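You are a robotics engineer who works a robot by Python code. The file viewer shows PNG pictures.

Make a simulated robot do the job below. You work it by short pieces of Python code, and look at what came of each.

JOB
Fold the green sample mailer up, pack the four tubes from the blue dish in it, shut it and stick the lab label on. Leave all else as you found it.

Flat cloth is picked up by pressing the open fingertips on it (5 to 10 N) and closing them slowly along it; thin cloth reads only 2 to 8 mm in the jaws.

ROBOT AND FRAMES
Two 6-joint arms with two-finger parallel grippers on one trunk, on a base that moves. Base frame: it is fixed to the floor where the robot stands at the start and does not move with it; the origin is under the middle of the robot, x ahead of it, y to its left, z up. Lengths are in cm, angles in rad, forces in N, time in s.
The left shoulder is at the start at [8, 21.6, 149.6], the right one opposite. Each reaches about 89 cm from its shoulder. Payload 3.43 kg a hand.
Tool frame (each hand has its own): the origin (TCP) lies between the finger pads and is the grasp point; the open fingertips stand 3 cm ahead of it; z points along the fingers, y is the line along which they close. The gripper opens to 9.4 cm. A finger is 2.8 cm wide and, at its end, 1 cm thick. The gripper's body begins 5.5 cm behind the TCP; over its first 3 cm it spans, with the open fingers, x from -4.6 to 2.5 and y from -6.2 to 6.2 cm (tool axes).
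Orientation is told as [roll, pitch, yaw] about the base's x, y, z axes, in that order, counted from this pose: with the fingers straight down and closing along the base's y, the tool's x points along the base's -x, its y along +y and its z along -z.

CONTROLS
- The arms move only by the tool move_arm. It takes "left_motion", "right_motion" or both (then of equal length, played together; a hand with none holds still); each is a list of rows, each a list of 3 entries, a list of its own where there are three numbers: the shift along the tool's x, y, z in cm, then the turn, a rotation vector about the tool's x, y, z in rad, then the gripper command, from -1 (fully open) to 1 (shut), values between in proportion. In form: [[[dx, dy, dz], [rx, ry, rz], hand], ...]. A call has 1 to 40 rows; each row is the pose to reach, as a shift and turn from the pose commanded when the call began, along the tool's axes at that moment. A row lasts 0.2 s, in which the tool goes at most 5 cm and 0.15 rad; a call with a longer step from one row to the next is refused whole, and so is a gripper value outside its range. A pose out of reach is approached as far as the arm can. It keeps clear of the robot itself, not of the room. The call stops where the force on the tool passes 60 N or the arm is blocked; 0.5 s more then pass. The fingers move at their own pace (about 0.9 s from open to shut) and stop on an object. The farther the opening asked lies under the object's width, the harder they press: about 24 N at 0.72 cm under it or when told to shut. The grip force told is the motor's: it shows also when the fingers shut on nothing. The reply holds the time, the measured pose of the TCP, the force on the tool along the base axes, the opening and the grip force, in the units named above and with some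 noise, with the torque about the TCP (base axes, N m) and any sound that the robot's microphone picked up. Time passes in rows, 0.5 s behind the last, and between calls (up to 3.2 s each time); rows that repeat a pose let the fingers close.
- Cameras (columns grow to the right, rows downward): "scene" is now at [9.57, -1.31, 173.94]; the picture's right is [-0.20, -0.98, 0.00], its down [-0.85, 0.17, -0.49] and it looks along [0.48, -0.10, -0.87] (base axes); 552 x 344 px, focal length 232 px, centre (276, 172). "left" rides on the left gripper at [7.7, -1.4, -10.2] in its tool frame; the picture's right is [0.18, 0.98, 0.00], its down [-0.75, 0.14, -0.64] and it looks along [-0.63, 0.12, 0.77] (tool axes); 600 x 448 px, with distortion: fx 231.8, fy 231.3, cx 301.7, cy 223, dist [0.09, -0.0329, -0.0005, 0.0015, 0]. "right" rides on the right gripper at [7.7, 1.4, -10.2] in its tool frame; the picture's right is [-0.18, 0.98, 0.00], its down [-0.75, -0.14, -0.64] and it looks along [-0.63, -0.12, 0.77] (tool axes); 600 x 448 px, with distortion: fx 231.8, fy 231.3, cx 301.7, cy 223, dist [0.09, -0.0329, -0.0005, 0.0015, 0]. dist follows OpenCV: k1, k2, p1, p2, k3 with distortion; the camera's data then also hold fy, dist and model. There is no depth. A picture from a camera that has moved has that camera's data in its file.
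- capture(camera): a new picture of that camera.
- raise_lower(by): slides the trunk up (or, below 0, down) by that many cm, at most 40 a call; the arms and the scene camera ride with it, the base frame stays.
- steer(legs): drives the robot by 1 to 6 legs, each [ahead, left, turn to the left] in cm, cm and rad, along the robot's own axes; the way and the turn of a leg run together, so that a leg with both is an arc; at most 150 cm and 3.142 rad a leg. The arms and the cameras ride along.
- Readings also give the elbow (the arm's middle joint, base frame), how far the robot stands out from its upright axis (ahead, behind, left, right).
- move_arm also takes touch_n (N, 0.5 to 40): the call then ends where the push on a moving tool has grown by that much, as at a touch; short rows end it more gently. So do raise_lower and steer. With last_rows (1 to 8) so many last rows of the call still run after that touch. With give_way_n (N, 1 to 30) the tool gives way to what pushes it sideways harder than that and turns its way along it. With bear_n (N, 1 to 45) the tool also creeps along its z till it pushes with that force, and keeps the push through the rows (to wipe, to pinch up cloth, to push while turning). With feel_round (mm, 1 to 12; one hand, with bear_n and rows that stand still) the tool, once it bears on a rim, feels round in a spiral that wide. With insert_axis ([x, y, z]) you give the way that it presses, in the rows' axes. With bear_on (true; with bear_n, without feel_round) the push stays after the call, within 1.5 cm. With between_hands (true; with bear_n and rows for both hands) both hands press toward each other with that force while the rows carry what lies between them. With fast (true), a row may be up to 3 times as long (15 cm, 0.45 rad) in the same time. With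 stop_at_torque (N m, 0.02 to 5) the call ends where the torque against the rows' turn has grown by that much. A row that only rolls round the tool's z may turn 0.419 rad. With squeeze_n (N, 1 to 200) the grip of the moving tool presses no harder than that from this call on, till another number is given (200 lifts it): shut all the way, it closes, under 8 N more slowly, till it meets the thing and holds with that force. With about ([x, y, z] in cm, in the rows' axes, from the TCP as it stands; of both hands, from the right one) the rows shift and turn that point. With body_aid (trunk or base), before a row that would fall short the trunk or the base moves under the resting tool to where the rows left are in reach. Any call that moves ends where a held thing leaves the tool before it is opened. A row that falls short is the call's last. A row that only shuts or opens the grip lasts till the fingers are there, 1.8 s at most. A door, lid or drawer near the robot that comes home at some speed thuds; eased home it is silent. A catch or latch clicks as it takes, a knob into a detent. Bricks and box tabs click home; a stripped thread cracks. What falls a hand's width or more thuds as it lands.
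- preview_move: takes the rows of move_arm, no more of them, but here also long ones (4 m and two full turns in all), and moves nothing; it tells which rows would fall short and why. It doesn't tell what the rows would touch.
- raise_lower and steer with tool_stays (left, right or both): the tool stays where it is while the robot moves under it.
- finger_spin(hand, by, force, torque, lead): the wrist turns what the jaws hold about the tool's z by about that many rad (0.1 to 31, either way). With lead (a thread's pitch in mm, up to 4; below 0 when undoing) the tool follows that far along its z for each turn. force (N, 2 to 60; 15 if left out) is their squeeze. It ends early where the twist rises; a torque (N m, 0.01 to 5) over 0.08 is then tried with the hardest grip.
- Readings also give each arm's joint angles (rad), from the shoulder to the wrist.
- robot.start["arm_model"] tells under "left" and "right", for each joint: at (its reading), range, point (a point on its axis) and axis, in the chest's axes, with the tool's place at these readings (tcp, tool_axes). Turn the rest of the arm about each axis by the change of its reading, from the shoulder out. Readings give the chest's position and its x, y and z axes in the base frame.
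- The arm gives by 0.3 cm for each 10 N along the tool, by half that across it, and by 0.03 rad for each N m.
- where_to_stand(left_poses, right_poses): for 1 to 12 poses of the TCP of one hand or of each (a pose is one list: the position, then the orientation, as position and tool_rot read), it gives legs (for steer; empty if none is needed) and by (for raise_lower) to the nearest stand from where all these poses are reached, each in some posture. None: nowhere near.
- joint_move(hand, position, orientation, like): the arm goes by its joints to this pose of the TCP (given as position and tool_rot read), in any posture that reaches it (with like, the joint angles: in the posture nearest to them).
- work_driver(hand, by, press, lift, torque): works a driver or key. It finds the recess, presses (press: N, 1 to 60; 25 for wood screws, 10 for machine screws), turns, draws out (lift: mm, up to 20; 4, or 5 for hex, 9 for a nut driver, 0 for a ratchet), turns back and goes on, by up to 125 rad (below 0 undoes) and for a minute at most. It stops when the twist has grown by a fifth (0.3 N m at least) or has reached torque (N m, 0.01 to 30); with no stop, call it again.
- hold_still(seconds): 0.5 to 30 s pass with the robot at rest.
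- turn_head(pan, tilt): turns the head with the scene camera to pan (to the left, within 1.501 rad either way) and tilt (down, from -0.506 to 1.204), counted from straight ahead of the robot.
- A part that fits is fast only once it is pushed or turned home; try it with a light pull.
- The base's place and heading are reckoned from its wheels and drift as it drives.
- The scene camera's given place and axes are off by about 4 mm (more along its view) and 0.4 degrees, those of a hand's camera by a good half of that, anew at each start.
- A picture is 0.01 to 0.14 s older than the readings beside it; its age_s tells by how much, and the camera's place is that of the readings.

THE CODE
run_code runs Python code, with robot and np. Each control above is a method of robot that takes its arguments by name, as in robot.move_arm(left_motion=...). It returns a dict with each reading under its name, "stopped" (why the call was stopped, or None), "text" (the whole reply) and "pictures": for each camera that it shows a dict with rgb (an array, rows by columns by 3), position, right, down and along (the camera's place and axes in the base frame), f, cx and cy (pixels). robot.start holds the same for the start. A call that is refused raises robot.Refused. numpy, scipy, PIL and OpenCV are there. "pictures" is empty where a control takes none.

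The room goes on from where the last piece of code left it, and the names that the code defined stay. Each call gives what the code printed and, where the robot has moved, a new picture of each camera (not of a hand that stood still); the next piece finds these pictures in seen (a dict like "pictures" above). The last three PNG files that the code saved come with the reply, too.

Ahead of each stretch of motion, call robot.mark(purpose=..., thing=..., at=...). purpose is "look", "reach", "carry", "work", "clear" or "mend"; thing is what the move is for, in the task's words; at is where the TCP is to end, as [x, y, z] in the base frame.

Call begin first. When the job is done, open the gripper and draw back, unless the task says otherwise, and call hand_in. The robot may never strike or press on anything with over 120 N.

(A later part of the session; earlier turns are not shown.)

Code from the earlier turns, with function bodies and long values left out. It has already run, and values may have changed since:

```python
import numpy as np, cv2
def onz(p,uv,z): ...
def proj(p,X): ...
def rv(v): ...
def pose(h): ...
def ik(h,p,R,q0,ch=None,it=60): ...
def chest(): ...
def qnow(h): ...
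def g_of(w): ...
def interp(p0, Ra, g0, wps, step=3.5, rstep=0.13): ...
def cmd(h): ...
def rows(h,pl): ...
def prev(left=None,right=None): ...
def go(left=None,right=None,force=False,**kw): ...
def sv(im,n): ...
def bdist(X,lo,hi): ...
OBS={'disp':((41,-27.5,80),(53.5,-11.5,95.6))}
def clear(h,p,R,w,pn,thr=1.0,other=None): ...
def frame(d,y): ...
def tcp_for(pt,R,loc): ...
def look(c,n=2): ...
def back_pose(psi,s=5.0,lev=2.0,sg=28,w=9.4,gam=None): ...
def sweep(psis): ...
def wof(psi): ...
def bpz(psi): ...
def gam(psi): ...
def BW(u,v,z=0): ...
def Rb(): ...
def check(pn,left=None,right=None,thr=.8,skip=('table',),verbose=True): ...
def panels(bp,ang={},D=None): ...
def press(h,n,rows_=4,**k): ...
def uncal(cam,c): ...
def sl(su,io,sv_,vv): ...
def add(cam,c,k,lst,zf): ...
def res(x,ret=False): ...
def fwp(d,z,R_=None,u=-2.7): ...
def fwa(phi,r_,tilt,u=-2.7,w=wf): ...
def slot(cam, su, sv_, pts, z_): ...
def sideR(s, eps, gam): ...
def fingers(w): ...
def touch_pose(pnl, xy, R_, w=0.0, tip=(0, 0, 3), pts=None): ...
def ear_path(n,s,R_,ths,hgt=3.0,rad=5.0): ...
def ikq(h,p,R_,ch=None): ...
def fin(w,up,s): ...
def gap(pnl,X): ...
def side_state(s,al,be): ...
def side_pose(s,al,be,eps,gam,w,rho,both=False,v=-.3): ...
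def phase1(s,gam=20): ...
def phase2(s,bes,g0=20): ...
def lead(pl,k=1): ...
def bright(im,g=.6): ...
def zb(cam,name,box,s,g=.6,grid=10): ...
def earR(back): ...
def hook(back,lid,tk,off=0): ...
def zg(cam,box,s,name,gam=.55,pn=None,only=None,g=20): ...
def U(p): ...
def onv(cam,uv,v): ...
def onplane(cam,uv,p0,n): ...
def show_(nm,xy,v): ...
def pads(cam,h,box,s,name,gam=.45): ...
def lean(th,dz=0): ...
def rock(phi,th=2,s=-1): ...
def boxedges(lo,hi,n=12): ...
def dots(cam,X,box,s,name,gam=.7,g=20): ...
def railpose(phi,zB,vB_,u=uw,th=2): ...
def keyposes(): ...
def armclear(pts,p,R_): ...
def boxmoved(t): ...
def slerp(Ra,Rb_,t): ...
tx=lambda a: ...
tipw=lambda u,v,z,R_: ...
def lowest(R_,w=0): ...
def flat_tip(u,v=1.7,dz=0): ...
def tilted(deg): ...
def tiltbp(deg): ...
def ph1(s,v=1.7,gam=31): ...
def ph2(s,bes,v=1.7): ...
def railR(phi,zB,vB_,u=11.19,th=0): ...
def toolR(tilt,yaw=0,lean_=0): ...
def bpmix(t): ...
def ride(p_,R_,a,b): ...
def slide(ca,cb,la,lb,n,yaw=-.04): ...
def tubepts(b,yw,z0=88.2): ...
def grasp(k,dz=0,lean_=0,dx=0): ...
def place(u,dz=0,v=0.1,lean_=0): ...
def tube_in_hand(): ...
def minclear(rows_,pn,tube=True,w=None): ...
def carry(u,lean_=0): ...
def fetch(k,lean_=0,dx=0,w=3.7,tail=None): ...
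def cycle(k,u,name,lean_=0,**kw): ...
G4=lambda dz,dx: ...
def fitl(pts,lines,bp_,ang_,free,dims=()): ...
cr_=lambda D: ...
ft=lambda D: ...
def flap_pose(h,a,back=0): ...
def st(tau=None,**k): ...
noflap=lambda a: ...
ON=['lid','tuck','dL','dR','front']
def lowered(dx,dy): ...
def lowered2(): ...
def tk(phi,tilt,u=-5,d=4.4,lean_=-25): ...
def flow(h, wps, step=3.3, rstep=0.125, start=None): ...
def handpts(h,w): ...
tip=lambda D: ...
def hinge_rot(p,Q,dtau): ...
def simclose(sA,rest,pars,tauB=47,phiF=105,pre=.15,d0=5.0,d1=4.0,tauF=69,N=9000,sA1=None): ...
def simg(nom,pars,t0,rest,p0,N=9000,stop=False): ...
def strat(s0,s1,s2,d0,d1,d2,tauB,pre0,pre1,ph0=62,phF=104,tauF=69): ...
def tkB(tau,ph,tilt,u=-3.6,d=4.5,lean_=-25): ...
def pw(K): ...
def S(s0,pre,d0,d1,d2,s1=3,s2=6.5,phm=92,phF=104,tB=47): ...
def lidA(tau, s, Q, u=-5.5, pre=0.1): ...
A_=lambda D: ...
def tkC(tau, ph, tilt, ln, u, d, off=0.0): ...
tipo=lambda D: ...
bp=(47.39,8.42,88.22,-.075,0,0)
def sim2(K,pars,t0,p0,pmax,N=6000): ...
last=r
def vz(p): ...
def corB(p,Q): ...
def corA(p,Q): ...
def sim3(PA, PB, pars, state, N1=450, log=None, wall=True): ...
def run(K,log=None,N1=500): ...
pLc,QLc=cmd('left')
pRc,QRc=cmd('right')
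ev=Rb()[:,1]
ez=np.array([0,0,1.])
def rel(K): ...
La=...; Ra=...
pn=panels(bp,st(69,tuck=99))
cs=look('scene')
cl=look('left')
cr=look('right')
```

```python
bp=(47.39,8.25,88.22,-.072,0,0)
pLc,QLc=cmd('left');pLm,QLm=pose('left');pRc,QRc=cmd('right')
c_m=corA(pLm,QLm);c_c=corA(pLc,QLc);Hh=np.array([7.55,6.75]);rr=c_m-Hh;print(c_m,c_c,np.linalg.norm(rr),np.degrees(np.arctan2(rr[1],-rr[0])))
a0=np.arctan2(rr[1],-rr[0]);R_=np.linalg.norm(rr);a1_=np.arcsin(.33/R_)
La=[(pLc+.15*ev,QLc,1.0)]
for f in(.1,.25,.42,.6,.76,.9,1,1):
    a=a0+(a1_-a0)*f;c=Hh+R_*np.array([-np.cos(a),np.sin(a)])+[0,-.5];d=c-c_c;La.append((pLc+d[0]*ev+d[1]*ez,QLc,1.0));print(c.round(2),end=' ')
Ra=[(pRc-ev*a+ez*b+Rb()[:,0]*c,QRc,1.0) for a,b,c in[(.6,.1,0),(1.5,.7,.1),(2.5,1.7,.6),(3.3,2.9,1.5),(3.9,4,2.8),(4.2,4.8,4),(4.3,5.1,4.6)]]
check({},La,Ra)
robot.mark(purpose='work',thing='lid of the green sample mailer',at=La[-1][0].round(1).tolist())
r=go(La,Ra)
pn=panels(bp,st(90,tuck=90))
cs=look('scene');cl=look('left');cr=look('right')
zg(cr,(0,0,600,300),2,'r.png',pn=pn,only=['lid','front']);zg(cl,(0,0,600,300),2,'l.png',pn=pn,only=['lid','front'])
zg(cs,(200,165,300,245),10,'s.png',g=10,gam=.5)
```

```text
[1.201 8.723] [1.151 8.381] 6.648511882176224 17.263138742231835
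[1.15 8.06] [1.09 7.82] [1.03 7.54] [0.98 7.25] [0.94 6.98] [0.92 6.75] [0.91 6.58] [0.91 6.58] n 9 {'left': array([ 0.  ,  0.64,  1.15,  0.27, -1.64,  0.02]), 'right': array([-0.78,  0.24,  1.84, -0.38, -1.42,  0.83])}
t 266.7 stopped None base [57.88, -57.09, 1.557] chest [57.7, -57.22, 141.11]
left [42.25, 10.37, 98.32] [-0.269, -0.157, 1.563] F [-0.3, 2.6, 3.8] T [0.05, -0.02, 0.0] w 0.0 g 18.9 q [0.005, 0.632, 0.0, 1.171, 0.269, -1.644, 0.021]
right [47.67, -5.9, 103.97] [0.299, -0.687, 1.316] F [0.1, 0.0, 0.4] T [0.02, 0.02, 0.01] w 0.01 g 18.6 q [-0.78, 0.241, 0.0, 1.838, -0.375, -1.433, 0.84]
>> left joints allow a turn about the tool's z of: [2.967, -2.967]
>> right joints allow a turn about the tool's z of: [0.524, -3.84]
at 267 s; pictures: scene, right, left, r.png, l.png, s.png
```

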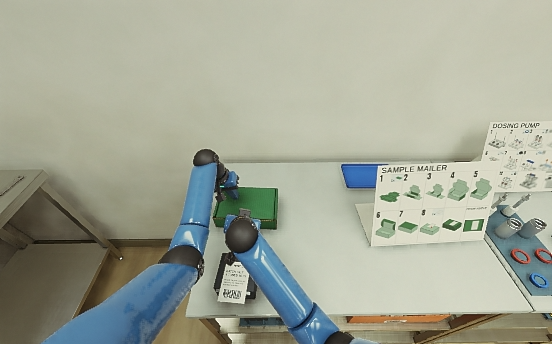

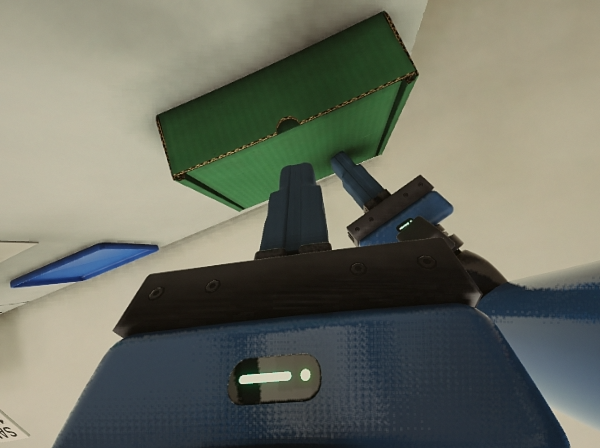

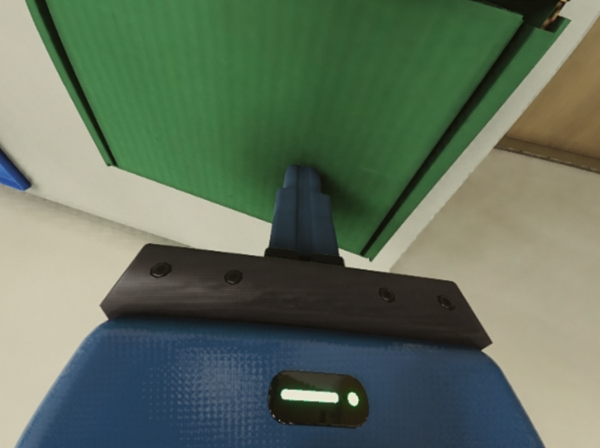

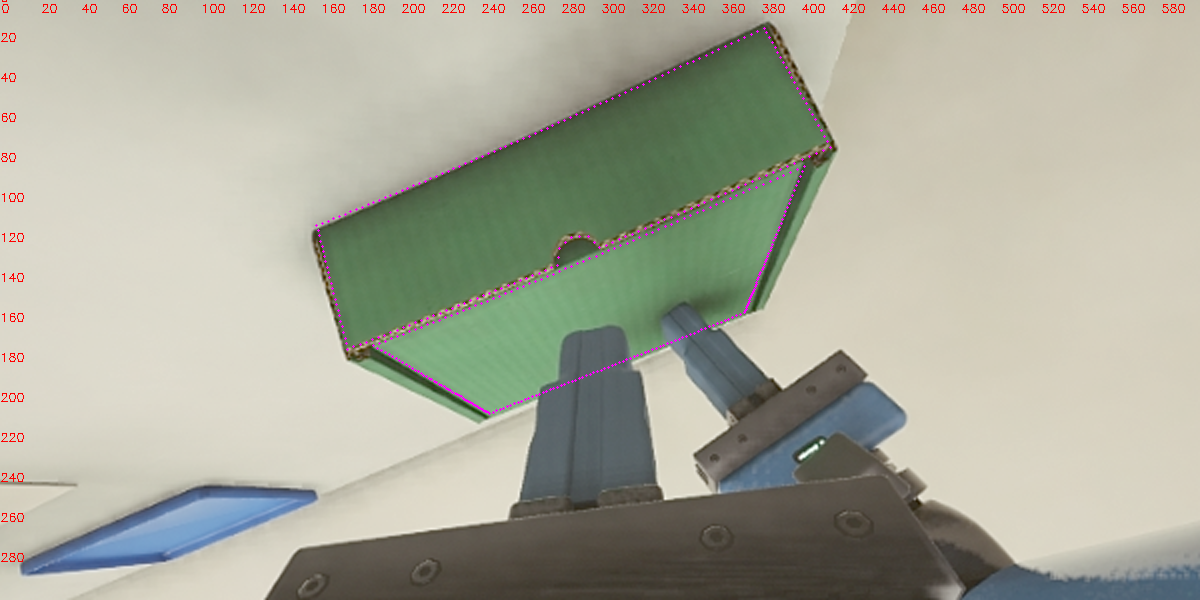

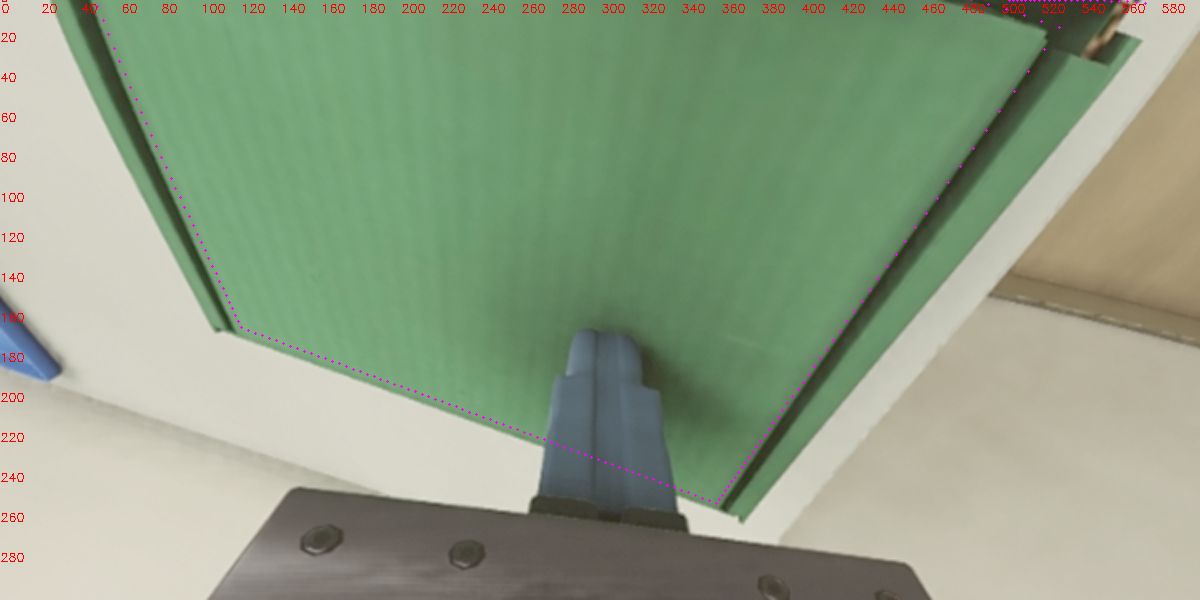

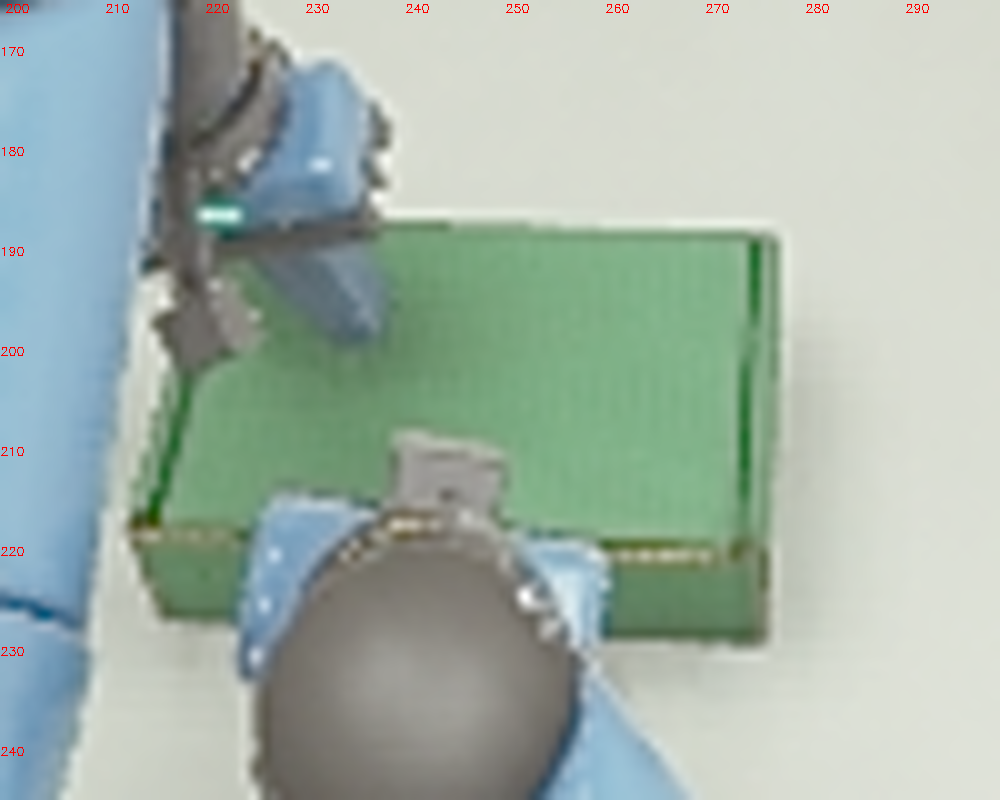

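```python
pLc,QLc=cmd('left')
robot.mark(purpose='work',thing='lid of the green sample mailer',at=(pLc-.6*ez).round(1).tolist())
r=go([(pLc-ez*d,QLc,1.0) for d in(.3,.6,.6,.6)])
print(corA(*pose('left')))
cr1=look('right')
robot.mark(purpose='clear',thing='lid of the green sample mailer',at=(pLc+1.6*ez).round(1).tolist())
r=go([(pLc+ez*d+ev*e,QLc,1.0) for d,e in((0,0),(.6,0),(1.2,.05),(1.6,.1))])
print(corA(*pose('left')))
cs=look('scene');cl=look('left');cr=look('right')
zg(cr1,(130,0,450,230),3,'r0.png');zg(cr,(130,0,450,230),3,'r.png');zg(cl,(0,0,600,300),2,'l.png')
```

```text
!! left off by [-0.07 -0.1   0.63]
t 267.6 stopped None base [57.89, -57.09, 1.557] chest [57.81, -57.4, 141.03]
left [42.21, 10.25, 98.15] [-0.271, -0.157, 1.563] F [1.5, 0.4, 12.7] T [-0.1, -0.08, 0.02] w 0.0 g 18.6 q [0.009, 0.635, 0.0, 1.157, 0.272, -1.635, 0.016]
>> left joints allow a turn about the tool's z of: [2.967, -2.967]
[0.823 6.607]
t 268.8 stopped None base [57.88, -57.09, 1.559] chest [57.73, -57.23, 141.13]
left [42.22, 10.38, 99.6] [-0.268, -0.152, 1.562] F [0.1, 0.2, 0.3] T [-0.01, 0.03, 0.0] w 0.0 g 18.8 q [0.007, 0.642, 0.0, 1.197, 0.269, -1.681, 0.03]
>> left joints allow a turn about the tool's z of: [2.967, -2.967]
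[0.937 8.062]
at 269 s; pictures: scene, left, r0.png, r.png, l.png
```

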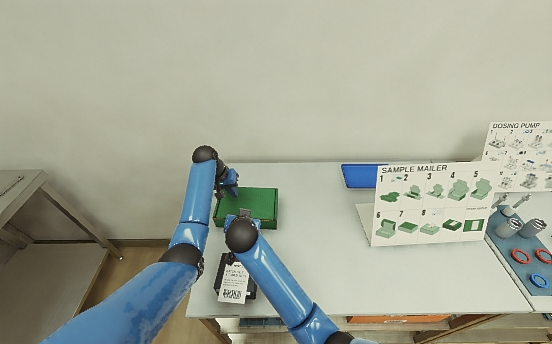

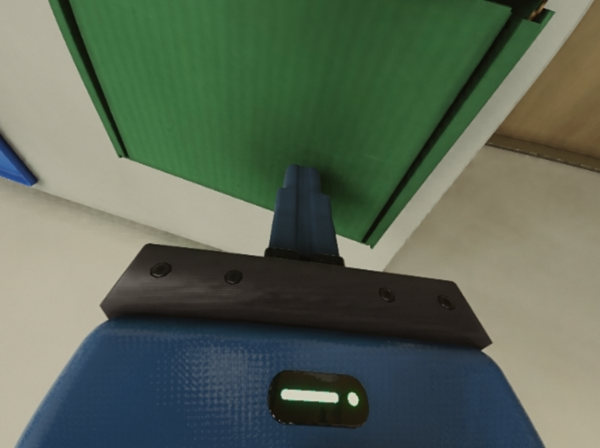

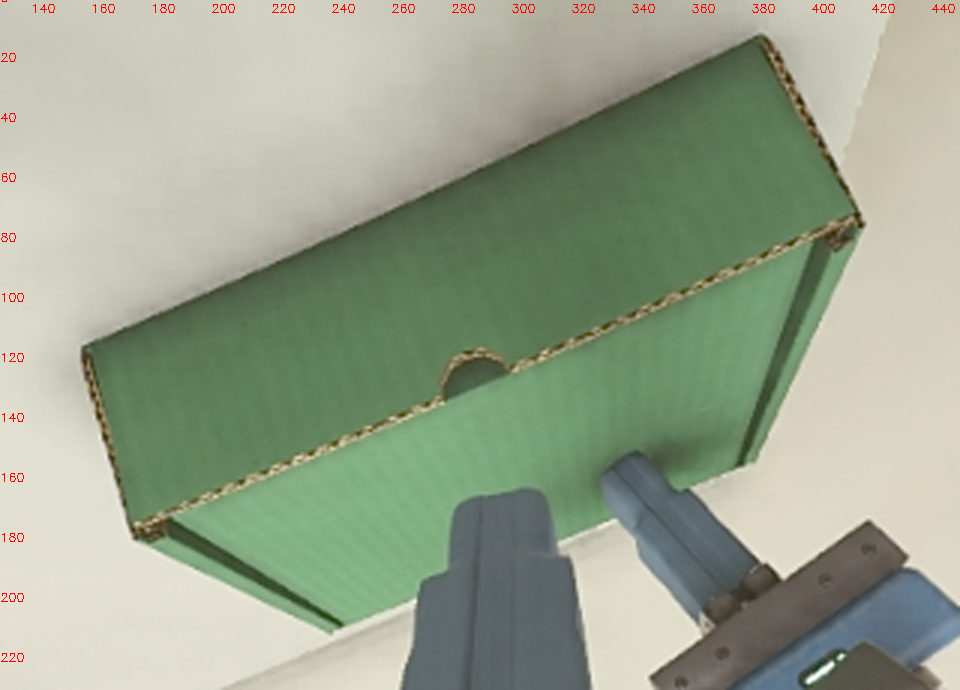

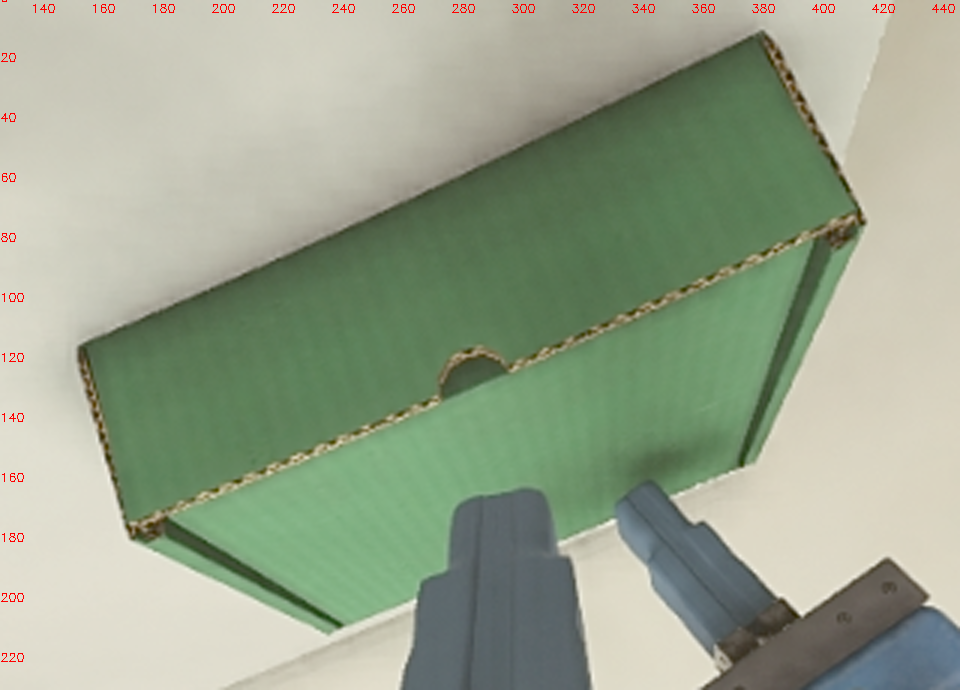

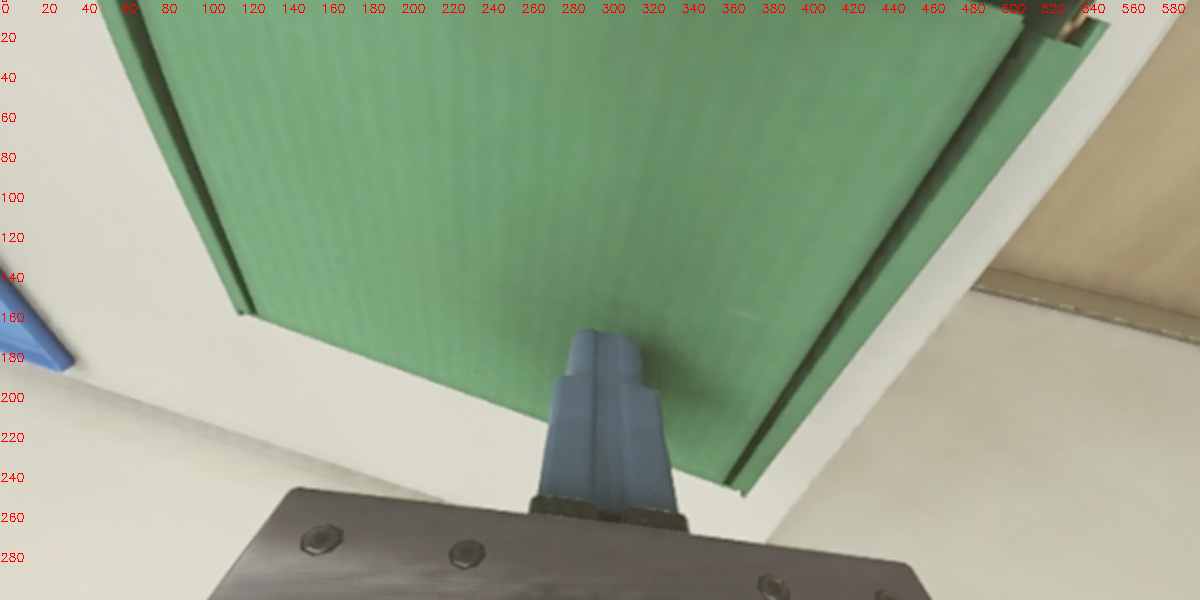

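```python
cs=look('scene',6)
zg(cs,(365,205,490,250),10,'card.png',gam=1,g=0)
zg(cs,(200,240,275,315),12,'lab.png',gam=.8,g=10)
import os,glob
print([(f,) for f in sorted(glob.glob('*.png'),key=os.path.getmtime)][:60])
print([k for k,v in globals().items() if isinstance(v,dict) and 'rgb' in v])
```

```text
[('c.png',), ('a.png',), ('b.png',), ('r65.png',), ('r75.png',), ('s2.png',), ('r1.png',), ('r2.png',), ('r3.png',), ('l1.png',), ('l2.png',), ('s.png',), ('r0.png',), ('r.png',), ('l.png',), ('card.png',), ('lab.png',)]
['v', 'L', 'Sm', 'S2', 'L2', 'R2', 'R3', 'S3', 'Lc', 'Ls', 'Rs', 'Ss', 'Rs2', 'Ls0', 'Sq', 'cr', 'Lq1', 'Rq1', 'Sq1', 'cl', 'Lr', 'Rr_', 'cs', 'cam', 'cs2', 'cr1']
at 269 s; pictures: card.png, lab.png
```

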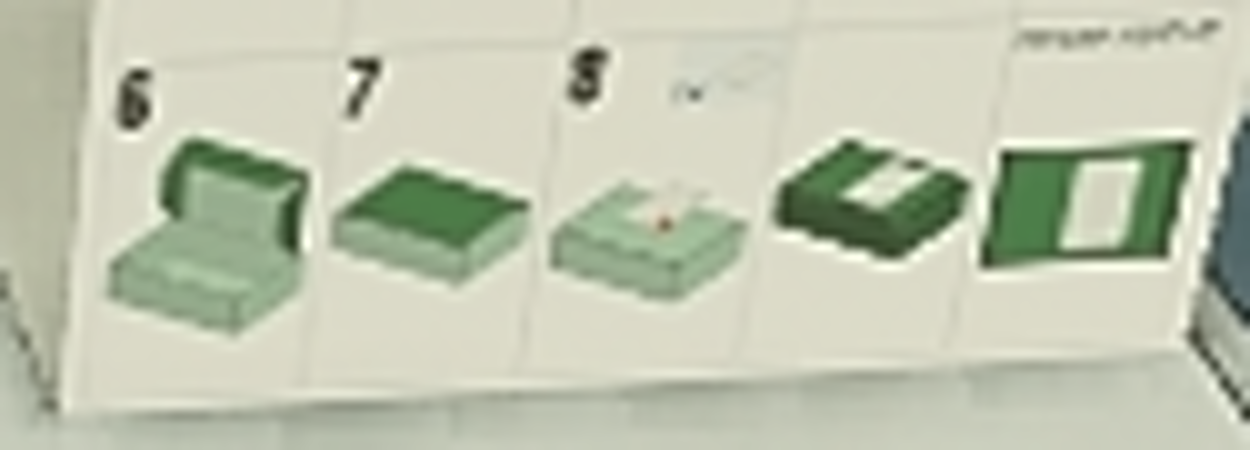

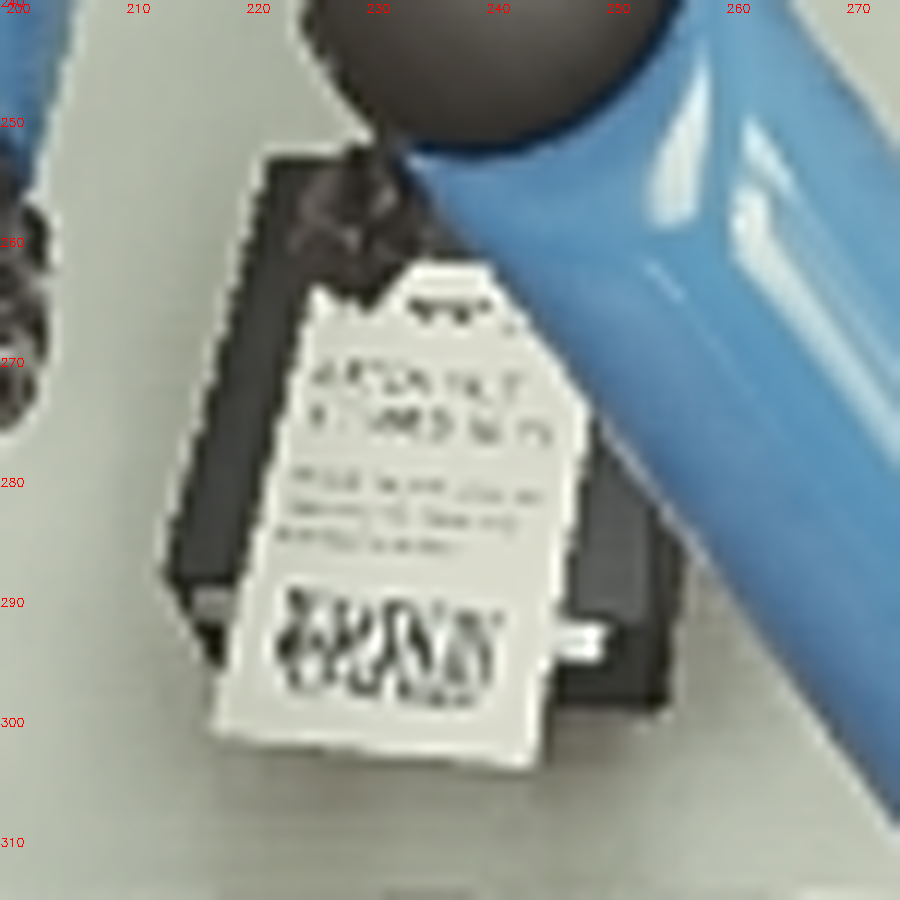

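```python
LC=np.array([onz(cs,uv,95.0) for uv in[(225.9,260.5),(250.5,262.5),(243.6,303.3),(216.6,300.6)]]);print(LC.round(2),[np.linalg.norm(LC[i]-LC[(i+1)%4]).round(2) for i in range(4)])
tiles=[]
for k,v in list(globals().items()):
    if isinstance(v,dict) and 'rgb' in v and 'position' in v:
        try: uv=proj(v,np.array([[46,-24.,95]]))[0]
        except Exception as e: continue
        h_,w_=v['rgb'].shape[:2];d=np.linalg.norm(np.array(v['position'])-[46,-24,95])
        if 0<uv[0]<w_ and 0<uv[1]<h_:
            print(k,np.round(v['position'],1),uv.round(),round(d));rr_=int(232*11/d)
            im=cv2.copyMakeBorder(v['rgb'],200,200,200,200,cv2.BORDER_CONSTANT)[int(uv[1])+200-rr_:int(uv[1])+200+rr_,int(uv[0])+200-rr_:int(uv[0])+200+rr_]
            im=cv2.resize(im,(300,300),interpolation=cv2.INTER_CUBIC);cv2.putText(im,k,(3,15),0,.6,(255,0,0),1);tiles.append(im)
while len(tiles)%4:tiles.append(np.zeros((300,300,3),np.uint8))
sv(np.vstack([np.hstack(tiles[i:i+4]) for i in range(0,len(tiles),4)]),'t.png')
```

```text
[[ 42.58 -14.69  95.  ]
 [ 50.42 -15.47  95.  ]
 [ 49.16 -27.02  95.  ]
 [ 41.48 -26.2   95.  ]] [np.float64(7.88), np.float64(11.62), np.float64(7.73), np.float64(11.56)]
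Sm [  9.6  -1.3 173.9] [316. 182.] 90
S2 [ 59.8 -66.3 175. ] [221. 222.] 92
L2 [ 47.9 -39.5 114. ] [295. 221.] 25
S3 [ 59.8 -66.3 175.1] [221. 222.] 92
Lc [ 47.9 -39.5 114. ] [295. 221.] 25
Ss [ 57.8 -46.  160. ] [230. 284.] 70
Sq [ 57.9 -46.2 160.6] [230. 284.] 70
Sq1 [ 57.9 -46.4 160.3] [230. 283.] 70
cs [ 57.9 -46.2 167.4] [234. 292.] 77
cs2 [ 58.  -46.2 160.5] [230. 284.] 70
at 269 s; pictures: t.png
```

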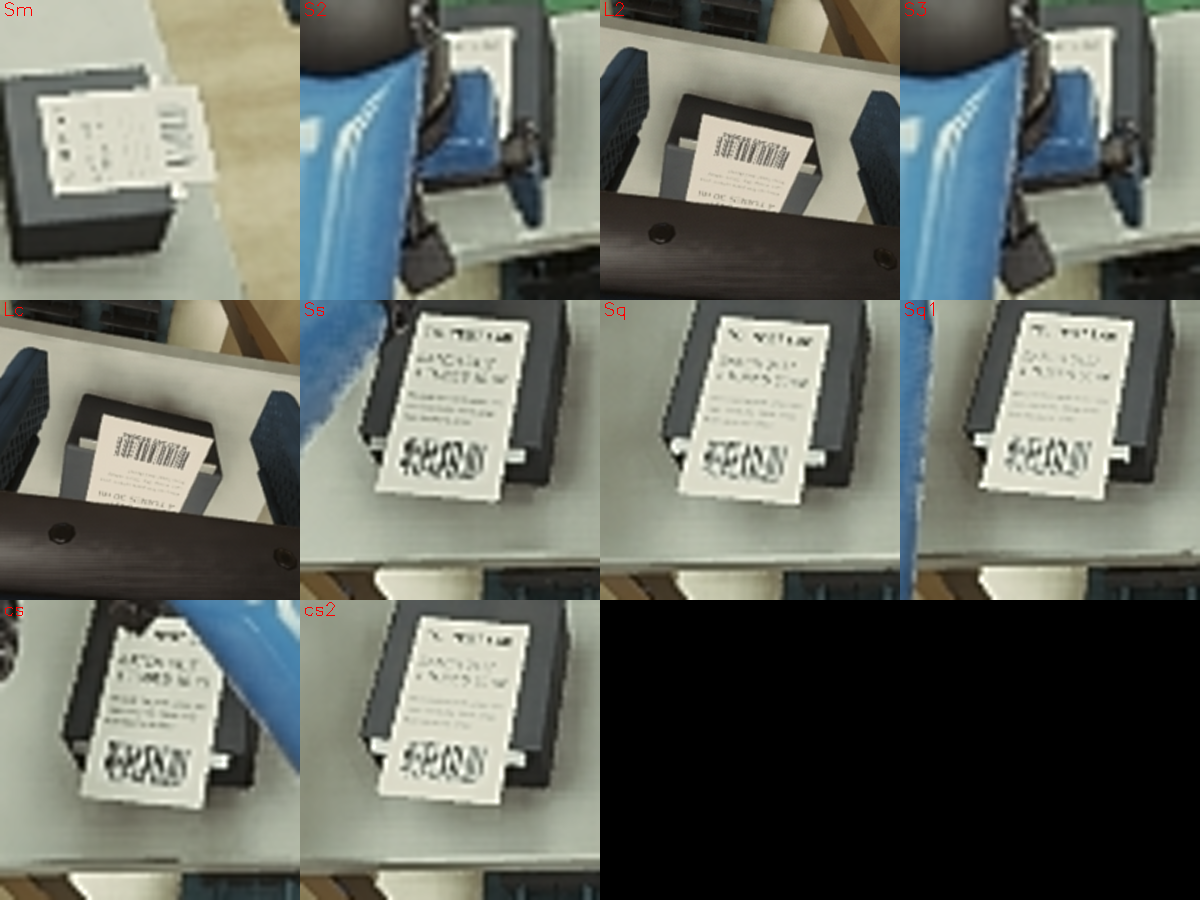

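```python
lyaw=np.arctan2(*(((LC[1]-LC[0])+(LC[2]-LC[3]))[[1,0]]));lyaw2=np.arctan2(*(((LC[0]-LC[3])+(LC[1]-LC[2]))[[1,0]]))-np.pi/2;print(lyaw,lyaw2)
LAB=(LC.mean(0),rv([0,0,(lyaw+lyaw2)/2]));LW,LH=7.8,11.6
def graspL(psi,up,gu,gv):
    # tool pose in the label's frame: fingertip centre at (gu,gv)
    ps=np.radians(psi);d=np.array([-np.sin(ps),np.cos(ps),0]);Q=frame(d,[0,0,up]);return np.array([gu,gv,0])-3*d,Q
def onlab(Lp,g): return Lp[0]+Lp[1]@g[0],Lp[1]@g[1]
def labT(th,lift=0,u=1.7,v=.15):
    Rl=Rb()@rv([-np.radians(th),0,0]);far=BW(u,v+LH/2,6.95+lift);return far-Rl[:,1]*LH/2,Rl
for psi in(0,20,35,50,70):
  for up in(1,-1):
    g=graspL(psi,up,1.5,-LH/2+1.5);p,Q=onlab(LAB,g);p2,Q2=onlab(labT(10),g)
    q1,e1,pt1=ikq('right',p,Q);q2,e2,pt2=ikq('right',p2,Q2)
    t=robot.preview_move(right_motion=rows('right',[(p+[3,-1,8],Q,1.0),(p,Q,1.0)]))['text']
    print(psi,up,'cam side',Q[:,0].round(1),'e %.1f %.1f'%(e1,e2),q1.round(2),q2.round(2),'elbow',pt1[2].round(0),'|',t[:230].replace('\n',' '))
```

```text
-0.10312242497773923 -0.10176783377360943
0 1 cam side [-1.   0.1  0. ] e 8.5 1.8 [-1.56  0.02  1.35 -1.56 -1.64  3.  ] [-0.8   0.23  1.28 -1.39 -0.86  3.  ] elbow [ 75. -49. 105.] | right hand would fall short: row 1, 2 (row 1: the arm would meet the robot's body; short by 14.1 cm and 0.942 rad; no clear posture reaches the last pose from here; it does with the base -14.1 cm ahead and 14.1 to the left; with b
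0 -1 cam side [ 1.  -0.1  0. ] e 0.0 0.0 [-1.56  0.02  1.35 -1.56 -1.65  0.2 ] [-0.8   0.23  1.28 -1.4  -0.86 -0.07] elbow [ 75. -49. 105.] | right hand would fall short: row 1, 2 (row 1: the arm would meet the robot's body; short by 17.5 cm and 1.431 rad; no clear posture reaches the last pose from here; it does with the base -14.1 cm ahead and 14.1 to the left; with b
20 1 cam side [-1.  -0.2  0. ] e 8.6 0.0 [-1.53 -0.2   1.58 -1.63 -1.27  3.  ] [-0.64  0.09  1.45 -1.18 -0.37  2.85] elbow [ 83. -50. 105.] | right hand would fall short: row 1, 2 (row 1: the arm would meet the robot's body; short by 10.2 cm and 0.628 rad; no clear posture reaches the last pose from here; it does with the base -14.1 cm ahead and 14.1 to the left; with b
20 -1 cam side [1.  0.2 0. ] e 0.0 0.0 [-1.53 -0.2   1.57 -1.63 -1.27  0.21] [-0.64  0.09  1.45 -1.18 -0.37 -0.3 ] elbow [ 83. -50. 105.] | right hand would fall short: row 1, 2 (row 1: the arm would meet the robot's body; short by 17.3 cm and 1.501 rad; no clear posture reaches the last pose from here; it does with the base -14.1 cm ahead and 14.1 to the left; with b
35 1 cam side [-0.9 -0.5  0. ] e 10.7 0.0 [-1.41 -0.34  1.69 -1.75 -0.91  3.  ] [-0.48  0.07  1.46  0.64 -0.13  1.02] elbow [ 88. -51. 106.] | right hand would fall short: row 1, 2 (row 1: the arm would meet the robot's body; short by 6.7 cm and 0.401 rad; no clear posture reaches the last pose from here; it does with the base -7.1 cm ahead and 7.1 to the left; it does w
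35 -1 cam side [0.9 0.5 0. ] e 0.0 0.0 [-1.41 -0.34  1.69 -1.75 -0.91  0.29] [-0.48  0.07  1.46  0.64 -0.13 -2.12] elbow [ 88. -51. 106.] | right hand would fall short: row 1, 2 (row 1: the arm would meet the robot's body; short by 14.9 cm and 1.361 rad; no clear posture reaches the last pose from here; it does with the base -7.1 cm ahead and 7.1 to the left; it does 
50 1 cam side [-0.7 -0.7  0. ] e 0.0 0.0 [-1.15 -0.44  1.75  0.98  0.45  0.64] [-0.33  0.12  1.38  1.47 -0.49  0.18] elbow [ 90. -55. 107.] | right hand would fall short: row 1, 2 (row 1: joint 6 at its end (1 is at the shoulder); short by 1.0 cm and 0.052 rad; no clear posture reaches the last pose from here; it does with the base 0.0 cm ahead and 10.0 to the left; it 
50 -1 cam side [0.7 0.7 0. ] e 0.0 0.0 [-1.15 -0.44  1.75 -2.16 -0.45  0.64] [-0.33  0.12  1.37  1.47 -0.49 -2.96] elbow [ 90. -55. 107.] | right hand would fall short: row 1, 2 (row 1: the arm would meet the robot's body; short by 11.2 cm and 1.1 rad; no clear posture reaches the last pose from here; it does with the base 0.0 cm ahead and 10.0 to the left; it does wi
70 1 cam side [-0.4 -0.9  0. ] e 0.0 0.0 [-0.69 -0.43  1.74  2.06 -0.51 -0.55] [-0.19  0.3   1.09  1.62 -0.98 -0.01] elbow [ 87. -59. 107.] | every row is in reach
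70 -1 cam side [0.4 0.9 0. ] e 0.0 3.7 [-0.69 -0.43  1.74 -1.08  0.51 -0.55] [-0.19  0.3   1.09  1.62 -0.98 -3.  ] elbow [ 87. -59. 107.] | every row is in reach
at 269 s; pictures: scene
```

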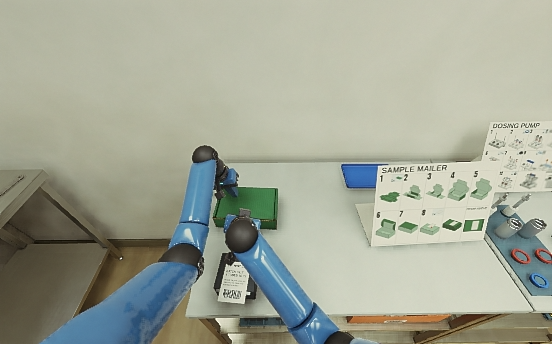

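```python
for psi in(0,-12,-25,-35):
  for up in(1,-1):
    g=graspL(psi,up,0 if psi==0 else -1,-LH/2+1.7);p,Q=onlab(LAB,g);p2,Q2=onlab(labT(10),g)
    q1,e1,pt1=ikq('left',p,Q);q2,e2,pt2=ikq('left',p2,Q2)
    pl_,Ql_=cmd('left')
    t=robot.preview_move(left_motion=rows('left',[(np.array([38,-10,108.]),slerp(Ql_,Q,.6),1.0),(p-Q[:,2]*4+[-2,0,7],Q,1.0),(p-Q[:,2]*4,Q,1.0),(p,Q,1.0)]))['text']
    print(psi,up,'cam side',Q[:,0].round(1),'e %.1f %.1f'%(e1,e2),q1.round(2),q2.round(2),'elbow',pt1[2].round(0),'|',t[:330].replace('\n',' '))
```

```text
0 1 cam side [-1.   0.1  0. ] e 0.0 0.0 [-1.46 -0.71  1.86 -1.65 -1.39  0.42] [-0.33 -0.09  1.66 -0.99 -0.32 -0.55] elbow [ 16. -51. 111.] | left hand would fall short: row 2, 3, 4 (row 2: joint 1 at its end (1 is at the shoulder); short by 2.1 cm and 0.07 rad; no clear posture reaches the last pose from here; it does with the base -7.1 cm ahead and 7.1 to the left; it does with the tool turned by [0.192, -0.017, -0.192] rad about the base axes; with body_aid the rob
0 -1 cam side [ 1.  -0.1  0. ] e 0.0 0.0 [-1.46 -0.71  1.86  1.49  1.39  0.42] [-0.33 -0.09  1.66 -0.99 -0.32  2.59] elbow [ 16. -51. 111.] | left hand would fall short: row 2, 3, 4 (row 2: the arm would meet the robot's body; short by 18.3 cm and 0.576 rad; no clear posture reaches the last pose from here; it does with the base -7.1 cm ahead and 7.1 to the left; it does with the tool turned by [0.192, -0.017, -0.192] rad about the base axes; with body_aid the robot l
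-12 1 cam side [-1.   0.3  0. ] e 0.0 0.0 [-0.51 -0.82  1.88 -2.72 -0.55  1.21] [-0.15 -0.11  1.67  0.63 -0.21 -2.18] elbow [ 24. -70. 114.] | left hand would fall short: row 2, 3, 4 (row 2: joint 6 at its end (1 is at the shoulder); short by 7.0 cm and 0.279 rad; another posture of the arm reaches the last pose; with body_aid the robot looks for a place from which the rows are in reach)
-12 -1 cam side [ 1.  -0.3  0. ] e 3.9 0.0 [-0.24 -0.82  1.88  2.86 -0.52 -1.45] [-0.15 -0.11  1.67  0.64 -0.21  0.96] elbow [ 30. -72. 114.] | left hand would fall short: row 2, 3, 4 (row 2: the arm would meet the robot's body; short by 18.5 cm and 0.559 rad; another posture of the arm reaches the last pose; with body_aid the robot looks for a place from which the rows are in reach)
-25 1 cam side [-0.9  0.5  0. ] e 0.0 0.0 [ 0.79 -0.74  1.87 -1.46  1.34 -0.45] [ 0.01 -0.06  1.62  1.28 -0.53 -2.82] elbow [ 51. -64. 112.] | left hand would fall short: row 2, 3, 4 (row 2: the arm would meet the robot's body; short by 14.3 cm and 0.646 rad; no clear posture reaches the last pose from here; it does with the base 10.0 cm ahead and 0.0 to the left; it does with the tool turned by [-0.157, 0.087, 0.192] rad about the base axes; with body_aid the robot lo
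-25 -1 cam side [ 0.9 -0.5  0. ] e 0.0 0.0 [ 0.78 -0.74  1.87  1.68 -1.33 -0.45] [ 0.01 -0.06  1.62  1.28 -0.53  0.32] elbow [ 51. -65. 112.] | left hand would fall short: row 2, 3, 4 (row 2: the arm would meet the robot's body; short by 16.8 cm and 0.471 rad; no clear posture reaches the last pose from here; it does with the base 10.0 cm ahead and 0.0 to the left; it does with the tool turned by [-0.157, 0.087, 0.192] rad about the base axes; with body_aid the robot lo
-35 1 cam side [-0.8  0.7  0. ] e 12.7 0.0 [ 0.86 -0.64  1.85  1.57 -1.56 -3.  ] [ 0.11  0.01  1.53  1.4  -0.79 -2.94] elbow [ 50. -61. 110.] | left hand would fall short: row 2, 3, 4 (row 2: the arm would meet the robot's body; short by 16.5 cm and 0.785 rad; no clear posture reaches the last pose from here; it does with the base 10.0 cm ahead and 0.0 to the left; it does with the tool turned by [-0.279, 0.244, 0.367] rad about the base axes; with body_aid the robot lo
-35 -1 cam side [ 0.8 -0.7  0. ] e 0.0 0.0 [ 0.86 -0.64  1.84  1.58 -1.56 -0.37] [ 0.11  0.01  1.53  1.4  -0.79  0.2 ] elbow [ 50. -61. 110.] | left hand would fall short: row 2, 3, 4 (row 2: the arm would meet the robot's body; short by 14.8 cm and 0.419 rad; no clear posture reaches the last pose from here; it does with the base 10.0 cm ahead and 0.0 to the left; it does with the tool turned by [-0.279, 0.244, 0.367] rad about the base axes; with body_aid the robot lo
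at 269 s; pictures: scene
```

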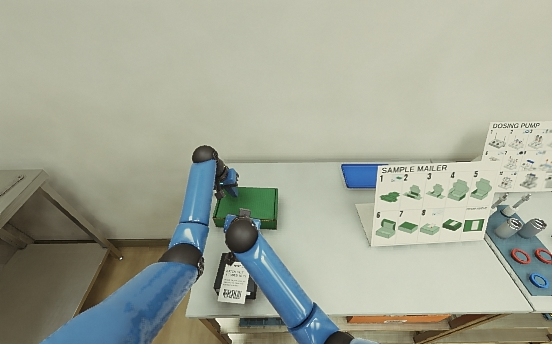

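```python
pr_,Qr_=cmd('right')
def tryb(psi,left_,back,dz=0,up=-1,pre=4.0):
    g=graspL(psi,up,1.2,-LH/2+1.5);p,Q=onlab(LAB,g);o=np.array([left_,back,-dz])
    W=[(p+o+[9,6,9],slerp(Qr_,Q,.6),1.0),(p+o-Q[:,2]*pre+[3,0,3],Q,1.0),(p+o-Q[:,2]*pre,Q,1.0),(p+o,Q,1.0),(p+o-Q[:,2]*2+[0,0,4],Q,1.0)]
    t=robot.preview_move(right_motion=rows('right',W))['text'];return t
for psi in(20,30,38):
    for back in(4,8,12):
        print(psi,back,[('ok' if 'short' not in t else t.split('short by')[1][:8]+('B' if 'body' in t.split('short by')[0] else 'J')) for t in[tryb(psi,l_,back) for l_ in(0,6,12,18)]])
```

```text
20 4 [' 1.0 cm B', ' 10.1 cmB', ' 6.4 cm B', ' 2.3 cm B']
20 8 [' 9.3 cm B', ' 5.5 cm B', ' 0.9 cm B', 'ok']
20 12 [' 4.4 cm B', ' 3.7 cm B', 'ok', 'ok']
30 4 [' 11.1 cmB', ' 6.9 cm B', ' 3.6 cm B', 'ok']
30 8 [' 5.7 cm B', ' 3.5 cm B', 'ok', ' 5.9 cm J']
30 12 [' 1.6 cm B', 'ok', 'ok', ' 4.7 cm J']
38 4 [' 8.1 cm B', ' 0.6 cm B', 'ok', ' 5.8 cm J']
38 8 [' 2.6 cm B', 'ok', ' 6.4 cm J', ' 4.8 cm J']
38 12 ['ok', 'ok', ' 4.6 cm J', ' 4.0 cm J']
at 269 s; pictures: scene
```

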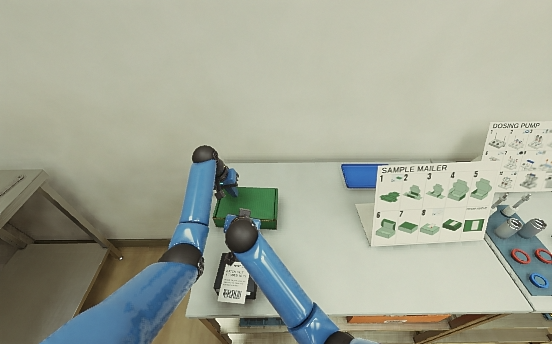

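```python
c0,C0=chest()
def seqR(psi,gu=1.2,gv=-LH/2+1.5,th=10):
    g=graspL(psi,-1,gu,gv);p,Q=onlab(LAB,g)
    up=(LAB[0]+[0,-1,4],LAB[1]@rv([-.15,0,0]));mid=(np.array([47.5,-6,101.]),Rb()@rv([-.3,0,0]))
    return [(p-Q[:,2]*4.5,Q,0),(p,Q,0),(*onlab(up,g),0),(*onlab(mid,g),0),(*onlab(labT(th+3,1.5),g),0),(*onlab(labT(th),g),0)]
for psi,l_,back in[(30,12,8),(20,18,8),(20,12,12),(25,12,10),(30,6,12),(35,8,9),(10,14,14)]:
  for dz in(0,-7,-12):
    ch=(c0+[-l_,-back,dz],C0);W=seqR(psi)
    pl=interp(pr_+[-l_,-back,dz],Qr_,0,[(W[0][0]+[2,0,5],slerp(Qr_,W[0][1],.8),0)]+W,step=2.5,rstep=.1)
    q=qnow('right');Qs=[];em=0;ac=9
    for p,Q,_ in pl:
        q,e,pts=ik('right',p,Q,q,ch);Qs.append(q);em=max(em,e)
        arm=np.r_[np.linspace(pts[2],pts[4],12)];ac=min(ac,bdist(arm,*OBS['disp']).min())
    Qs=np.array(Qs);t=tryb(psi,l_,back,dz)
    eL=[ik('left',tcp_for(BW(1.7,4,6.9),toolR(tl,-.07,10),(0,0,3)),toolR(tl,-.07,10),qnow('left'),ch) for tl in(15,30)]
    print(psi,l_,back,dz,'e %.1f min|q5| %.2f maxstep %.2f q4 %.1f..%.1f arm/disp %.1f elbowz %.0f'%(em,abs(Qs[:,4]).min(),abs(np.diff(Qs,axis=0)).max(),Qs[:,3].min(),Qs[:,3].max(),ac,pts[2][2]),'ok' if 'short' not in t else 'SHORT','left elbow',[(round(x[0][2],2),round(x[1],1)) for x in eL])
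```

```text
30 12 8 0 e 0.0 min|q5| 0.25 maxstep 0.42 q4 -2.2..1.2 arm/disp 8.7 elbowz 106 ok left elbow [(np.float64(0.03), np.float64(2.1)), (np.float64(0.69), np.float64(0.0))]
30 12 8 -7 e 0.0 min|q5| 0.38 maxstep 0.30 q4 -1.8..0.7 arm/disp 8.7 elbowz 99 ok left elbow [(np.float64(0.22), np.float64(0.2)), (np.float64(0.93), np.float64(0.0))]
30 12 8 -12 e 0.0 min|q5| 0.38 maxstep 0.27 q4 -1.6..0.6 arm/disp 8.7 elbowz 94 SHORT left elbow [(np.float64(0.53), np.float64(0.0)), (np.float64(1.04), np.float64(0.0))]
20 18 8 0 e 0.0 min|q5| 0.20 maxstep 0.37 q4 -2.1..0.9 arm/disp 6.4 elbowz 106 ok left elbow [(np.float64(0.03), np.float64(3.9)), (np.float64(0.22), np.float64(0.2))]
20 18 8 -7 e 0.0 min|q5| 0.38 maxstep 0.27 q4 -1.8..0.4 arm/disp 6.4 elbowz 99 ok left elbow [(np.float64(0.11), np.float64(2.3)), (np.float64(0.72), np.float64(0.0))]
20 18 8 -12 e 0.0 min|q5| 0.51 maxstep 0.25 q4 -1.6..0.3 arm/disp 5.6 elbowz 94 SHORT left elbow [(np.float64(0.04), np.float64(1.2)), (np.float64(0.85), np.float64(0.0))]
20 12 12 0 e 0.0 min|q5| 0.08 maxstep 0.27 q4 -1.9..0.4 arm/disp 6.4 elbowz 107 ok left elbow [(np.float64(0.03), np.float64(5.4)), (np.float64(0.13), np.float64(1.8))]
20 12 12 -7 e 0.0 min|q5| 0.30 maxstep 0.20 q4 -1.6..0.1 arm/disp 6.4 elbowz 100 ok left elbow [(np.float64(0.03), np.float64(3.6)), (np.float64(0.51), np.float64(0.0))]
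20 12 12 -12 e 0.0 min|q5| 0.46 maxstep 0.18 q4 -1.5..0.1 arm/disp 6.4 elbowz 95 ok left elbow [(np.float64(0.03), np.float64(2.7)), (np.float64(0.7), np.float64(0.0))]
25 12 10 0 e 0.0 min|q5| 0.18 maxstep 0.48 q4 -2.0..1.1 arm/disp 7.5 elbowz 107 ok left elbow [(np.float64(0.03), np.float64(3.8)), (np.float64(0.36), np.float64(0.0))]
25 12 10 -7 e 0.0 min|q5| 0.35 maxstep 0.23 q4 -1.7..0.5 arm/disp 7.4 elbowz 99 ok left elbow [(np.float64(0.03), np.float64(2.0)), (np.float64(0.76), np.float64(0.0))]
25 12 10 -12 e 0.0 min|q5| 0.49 maxstep 0.21 q4 -1.5..0.3 arm/disp 7.4 elbowz 95 ok left elbow [(np.float64(0.07), np.float64(1.1)), (np.float64(0.89), np.float64(0.0))]
30 6 12 0 e 0.0 min|q5| 0.17 maxstep 0.66 q4 -2.0..1.4 arm/disp 8.7 elbowz 108 ok left elbow [(np.float64(0.03), np.float64(4.1)), (np.float64(0.22), np.float64(0.0))]
30 6 12 -7 e 0.0 min|q5| 0.31 maxstep 0.26 q4 -1.6..0.6 arm/disp 8.7 elbowz 101 ok left elbow [(np.float64(0.03), np.float64(2.3)), (np.float64(0.74), np.float64(0.0))]
30 6 12 -12 e 0.0 min|q5| 0.44 maxstep 0.21 q4 -1.4..0.4 arm/disp 8.7 elbowz 96 ok left elbow [(np.float64(0.03), np.float64(1.4)), (np.float64(0.87), np.float64(0.0))]
35 8 9 0 e 0.0 min|q5| 0.23 maxstep 0.45 q4 -2.3..1.4 arm/disp 9.0 elbowz 107 ok left elbow [(np.float64(0.03), np.float64(2.0)), (np.float64(0.72), np.float64(0.0))]
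35 8 9 -7 e 0.0 min|q5| 0.30 maxstep 0.37 q4 -1.8..0.9 arm/disp 9.0 elbowz 100 ok left elbow [(np.float64(0.22), np.float64(0.1)), (np.float64(0.96), np.float64(0.0))]
35 8 9 -12 e 0.0 min|q5| 0.31 maxstep 0.28 q4 -1.5..0.7 arm/disp 9.0 elbowz 95 ok left elbow [(np.float64(0.56), np.float64(0.0)), (np.float64(1.06), np.float64(0.0))]
10 14 14 0 e 0.0 min|q5| 0.19 maxstep 0.55 q4 -1.8..-0.4 arm/disp 5.8 elbowz 108 ok left elbow [(np.float64(0.03), np.float64(7.5)), (np.float64(0.1), np.float64(4.0))]
10 14 14 -7 e 0.0 min|q5| 0.34 maxstep 0.16 q4 -1.6..-0.4 arm/disp 5.7 elbowz 101 ok left elbow [(np.float64(0.03), np.float64(5.8)), (np.float64(0.12), np.float64(1.9))]
10 14 14 -12 e 0.0 min|q5| 0.48 maxstep 0.15 q4 -1.5..-0.3 arm/disp 4.6 elbowz 96 ok left elbow [(np.float64(0.03), np.float64(4.9)), (np.float64(0.28), np.float64(0.5))]
at 269 s; pictures: scene
```

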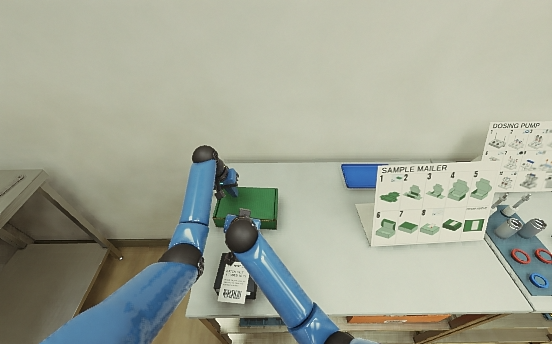

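```python
print('disp front bottom right',onz(cs,(253.7,298.5),88).round(1),'top right',onz(cs,(252.5,290.8),94.9).round(1),'top left',onz(cs,(212,287.5),94.9).round(1),'bar',onz(cs,(248,293.8),94.6).round(1))
hd=last['robot x, y, heading'][2];ah=np.array([np.cos(hd),np.sin(hd),0]);lf=np.array([-np.sin(hd),np.cos(hd),0]);ride=-8.5*ah+12*lf;print(ride)
PSI=30;G=graspL(PSI,-1,1.2,-LH/2+1.4);pG,QG=onlab(LAB,G);print(pG.round(1),QG.round(2))
pPre=pG-QG[:,2]*5.0+[1.0,0,4.5];g3=g_of(3.0)
pr_,Qr_=cmd('right');pl_,Ql_=cmd('left')
Rm=flow('right',[(np.array([56,-13.5,105.]),slerp(Qr_,QG,.5),.7),(pPre-ride,QG,g3)],rstep=.135)
QP=toolR(30,-.07,10)
Lm=flow('left',[(pl_+[.8,.2,2.5],slerp(Ql_,QP,.25),1.0),(np.array([47,11.5,104.5]),QP,1.0)],step=1.8,rstep=.07)
check(panels(bp,st(92,tuck=88)),Lm,Rm);prev(Lm,Rm);print(len(Lm),len(Rm),Rm[-1][0])
for f in(0,.25,.5,.75,1):print(f,clear('right',pPre-ride*(1-f),QG,3,{},1.5),clear('left',Lm[-1][0]+ride*f,QP,0,panels(bp,st(92,tuck=88)),2))
```

```text
disp front bottom right [ 51.4 -23.9  88. ] top right [ 51.5 -23.8  94.9] top left [ 39.5 -22.7  94.9] bar [ 50.2 -24.5  94.6]
[-12.099  -8.358   0.   ]
[ 47.9 -28.1  95. ] [[ 0.91  0.   -0.41]
 [ 0.41  0.    0.91]
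 [ 0.   -1.    0.  ]]
n 16 {'left': array([-0.12,  0.51,  1.52,  0.12, -1.49,  0.14]), 'right': array([-0.9 , -0.67,  2.01, -2.01, -0.51,  0.49])}
16 rows: every row is in reach
6 16 [ 63.022 -24.29   99.5  ]
0 [] []
0.25 [] []
0.5 ['f+/disp 2.1'] []
0.75 ['f+/disp 1.8'] []
1 [] []
at 269 s; pictures: scene
```

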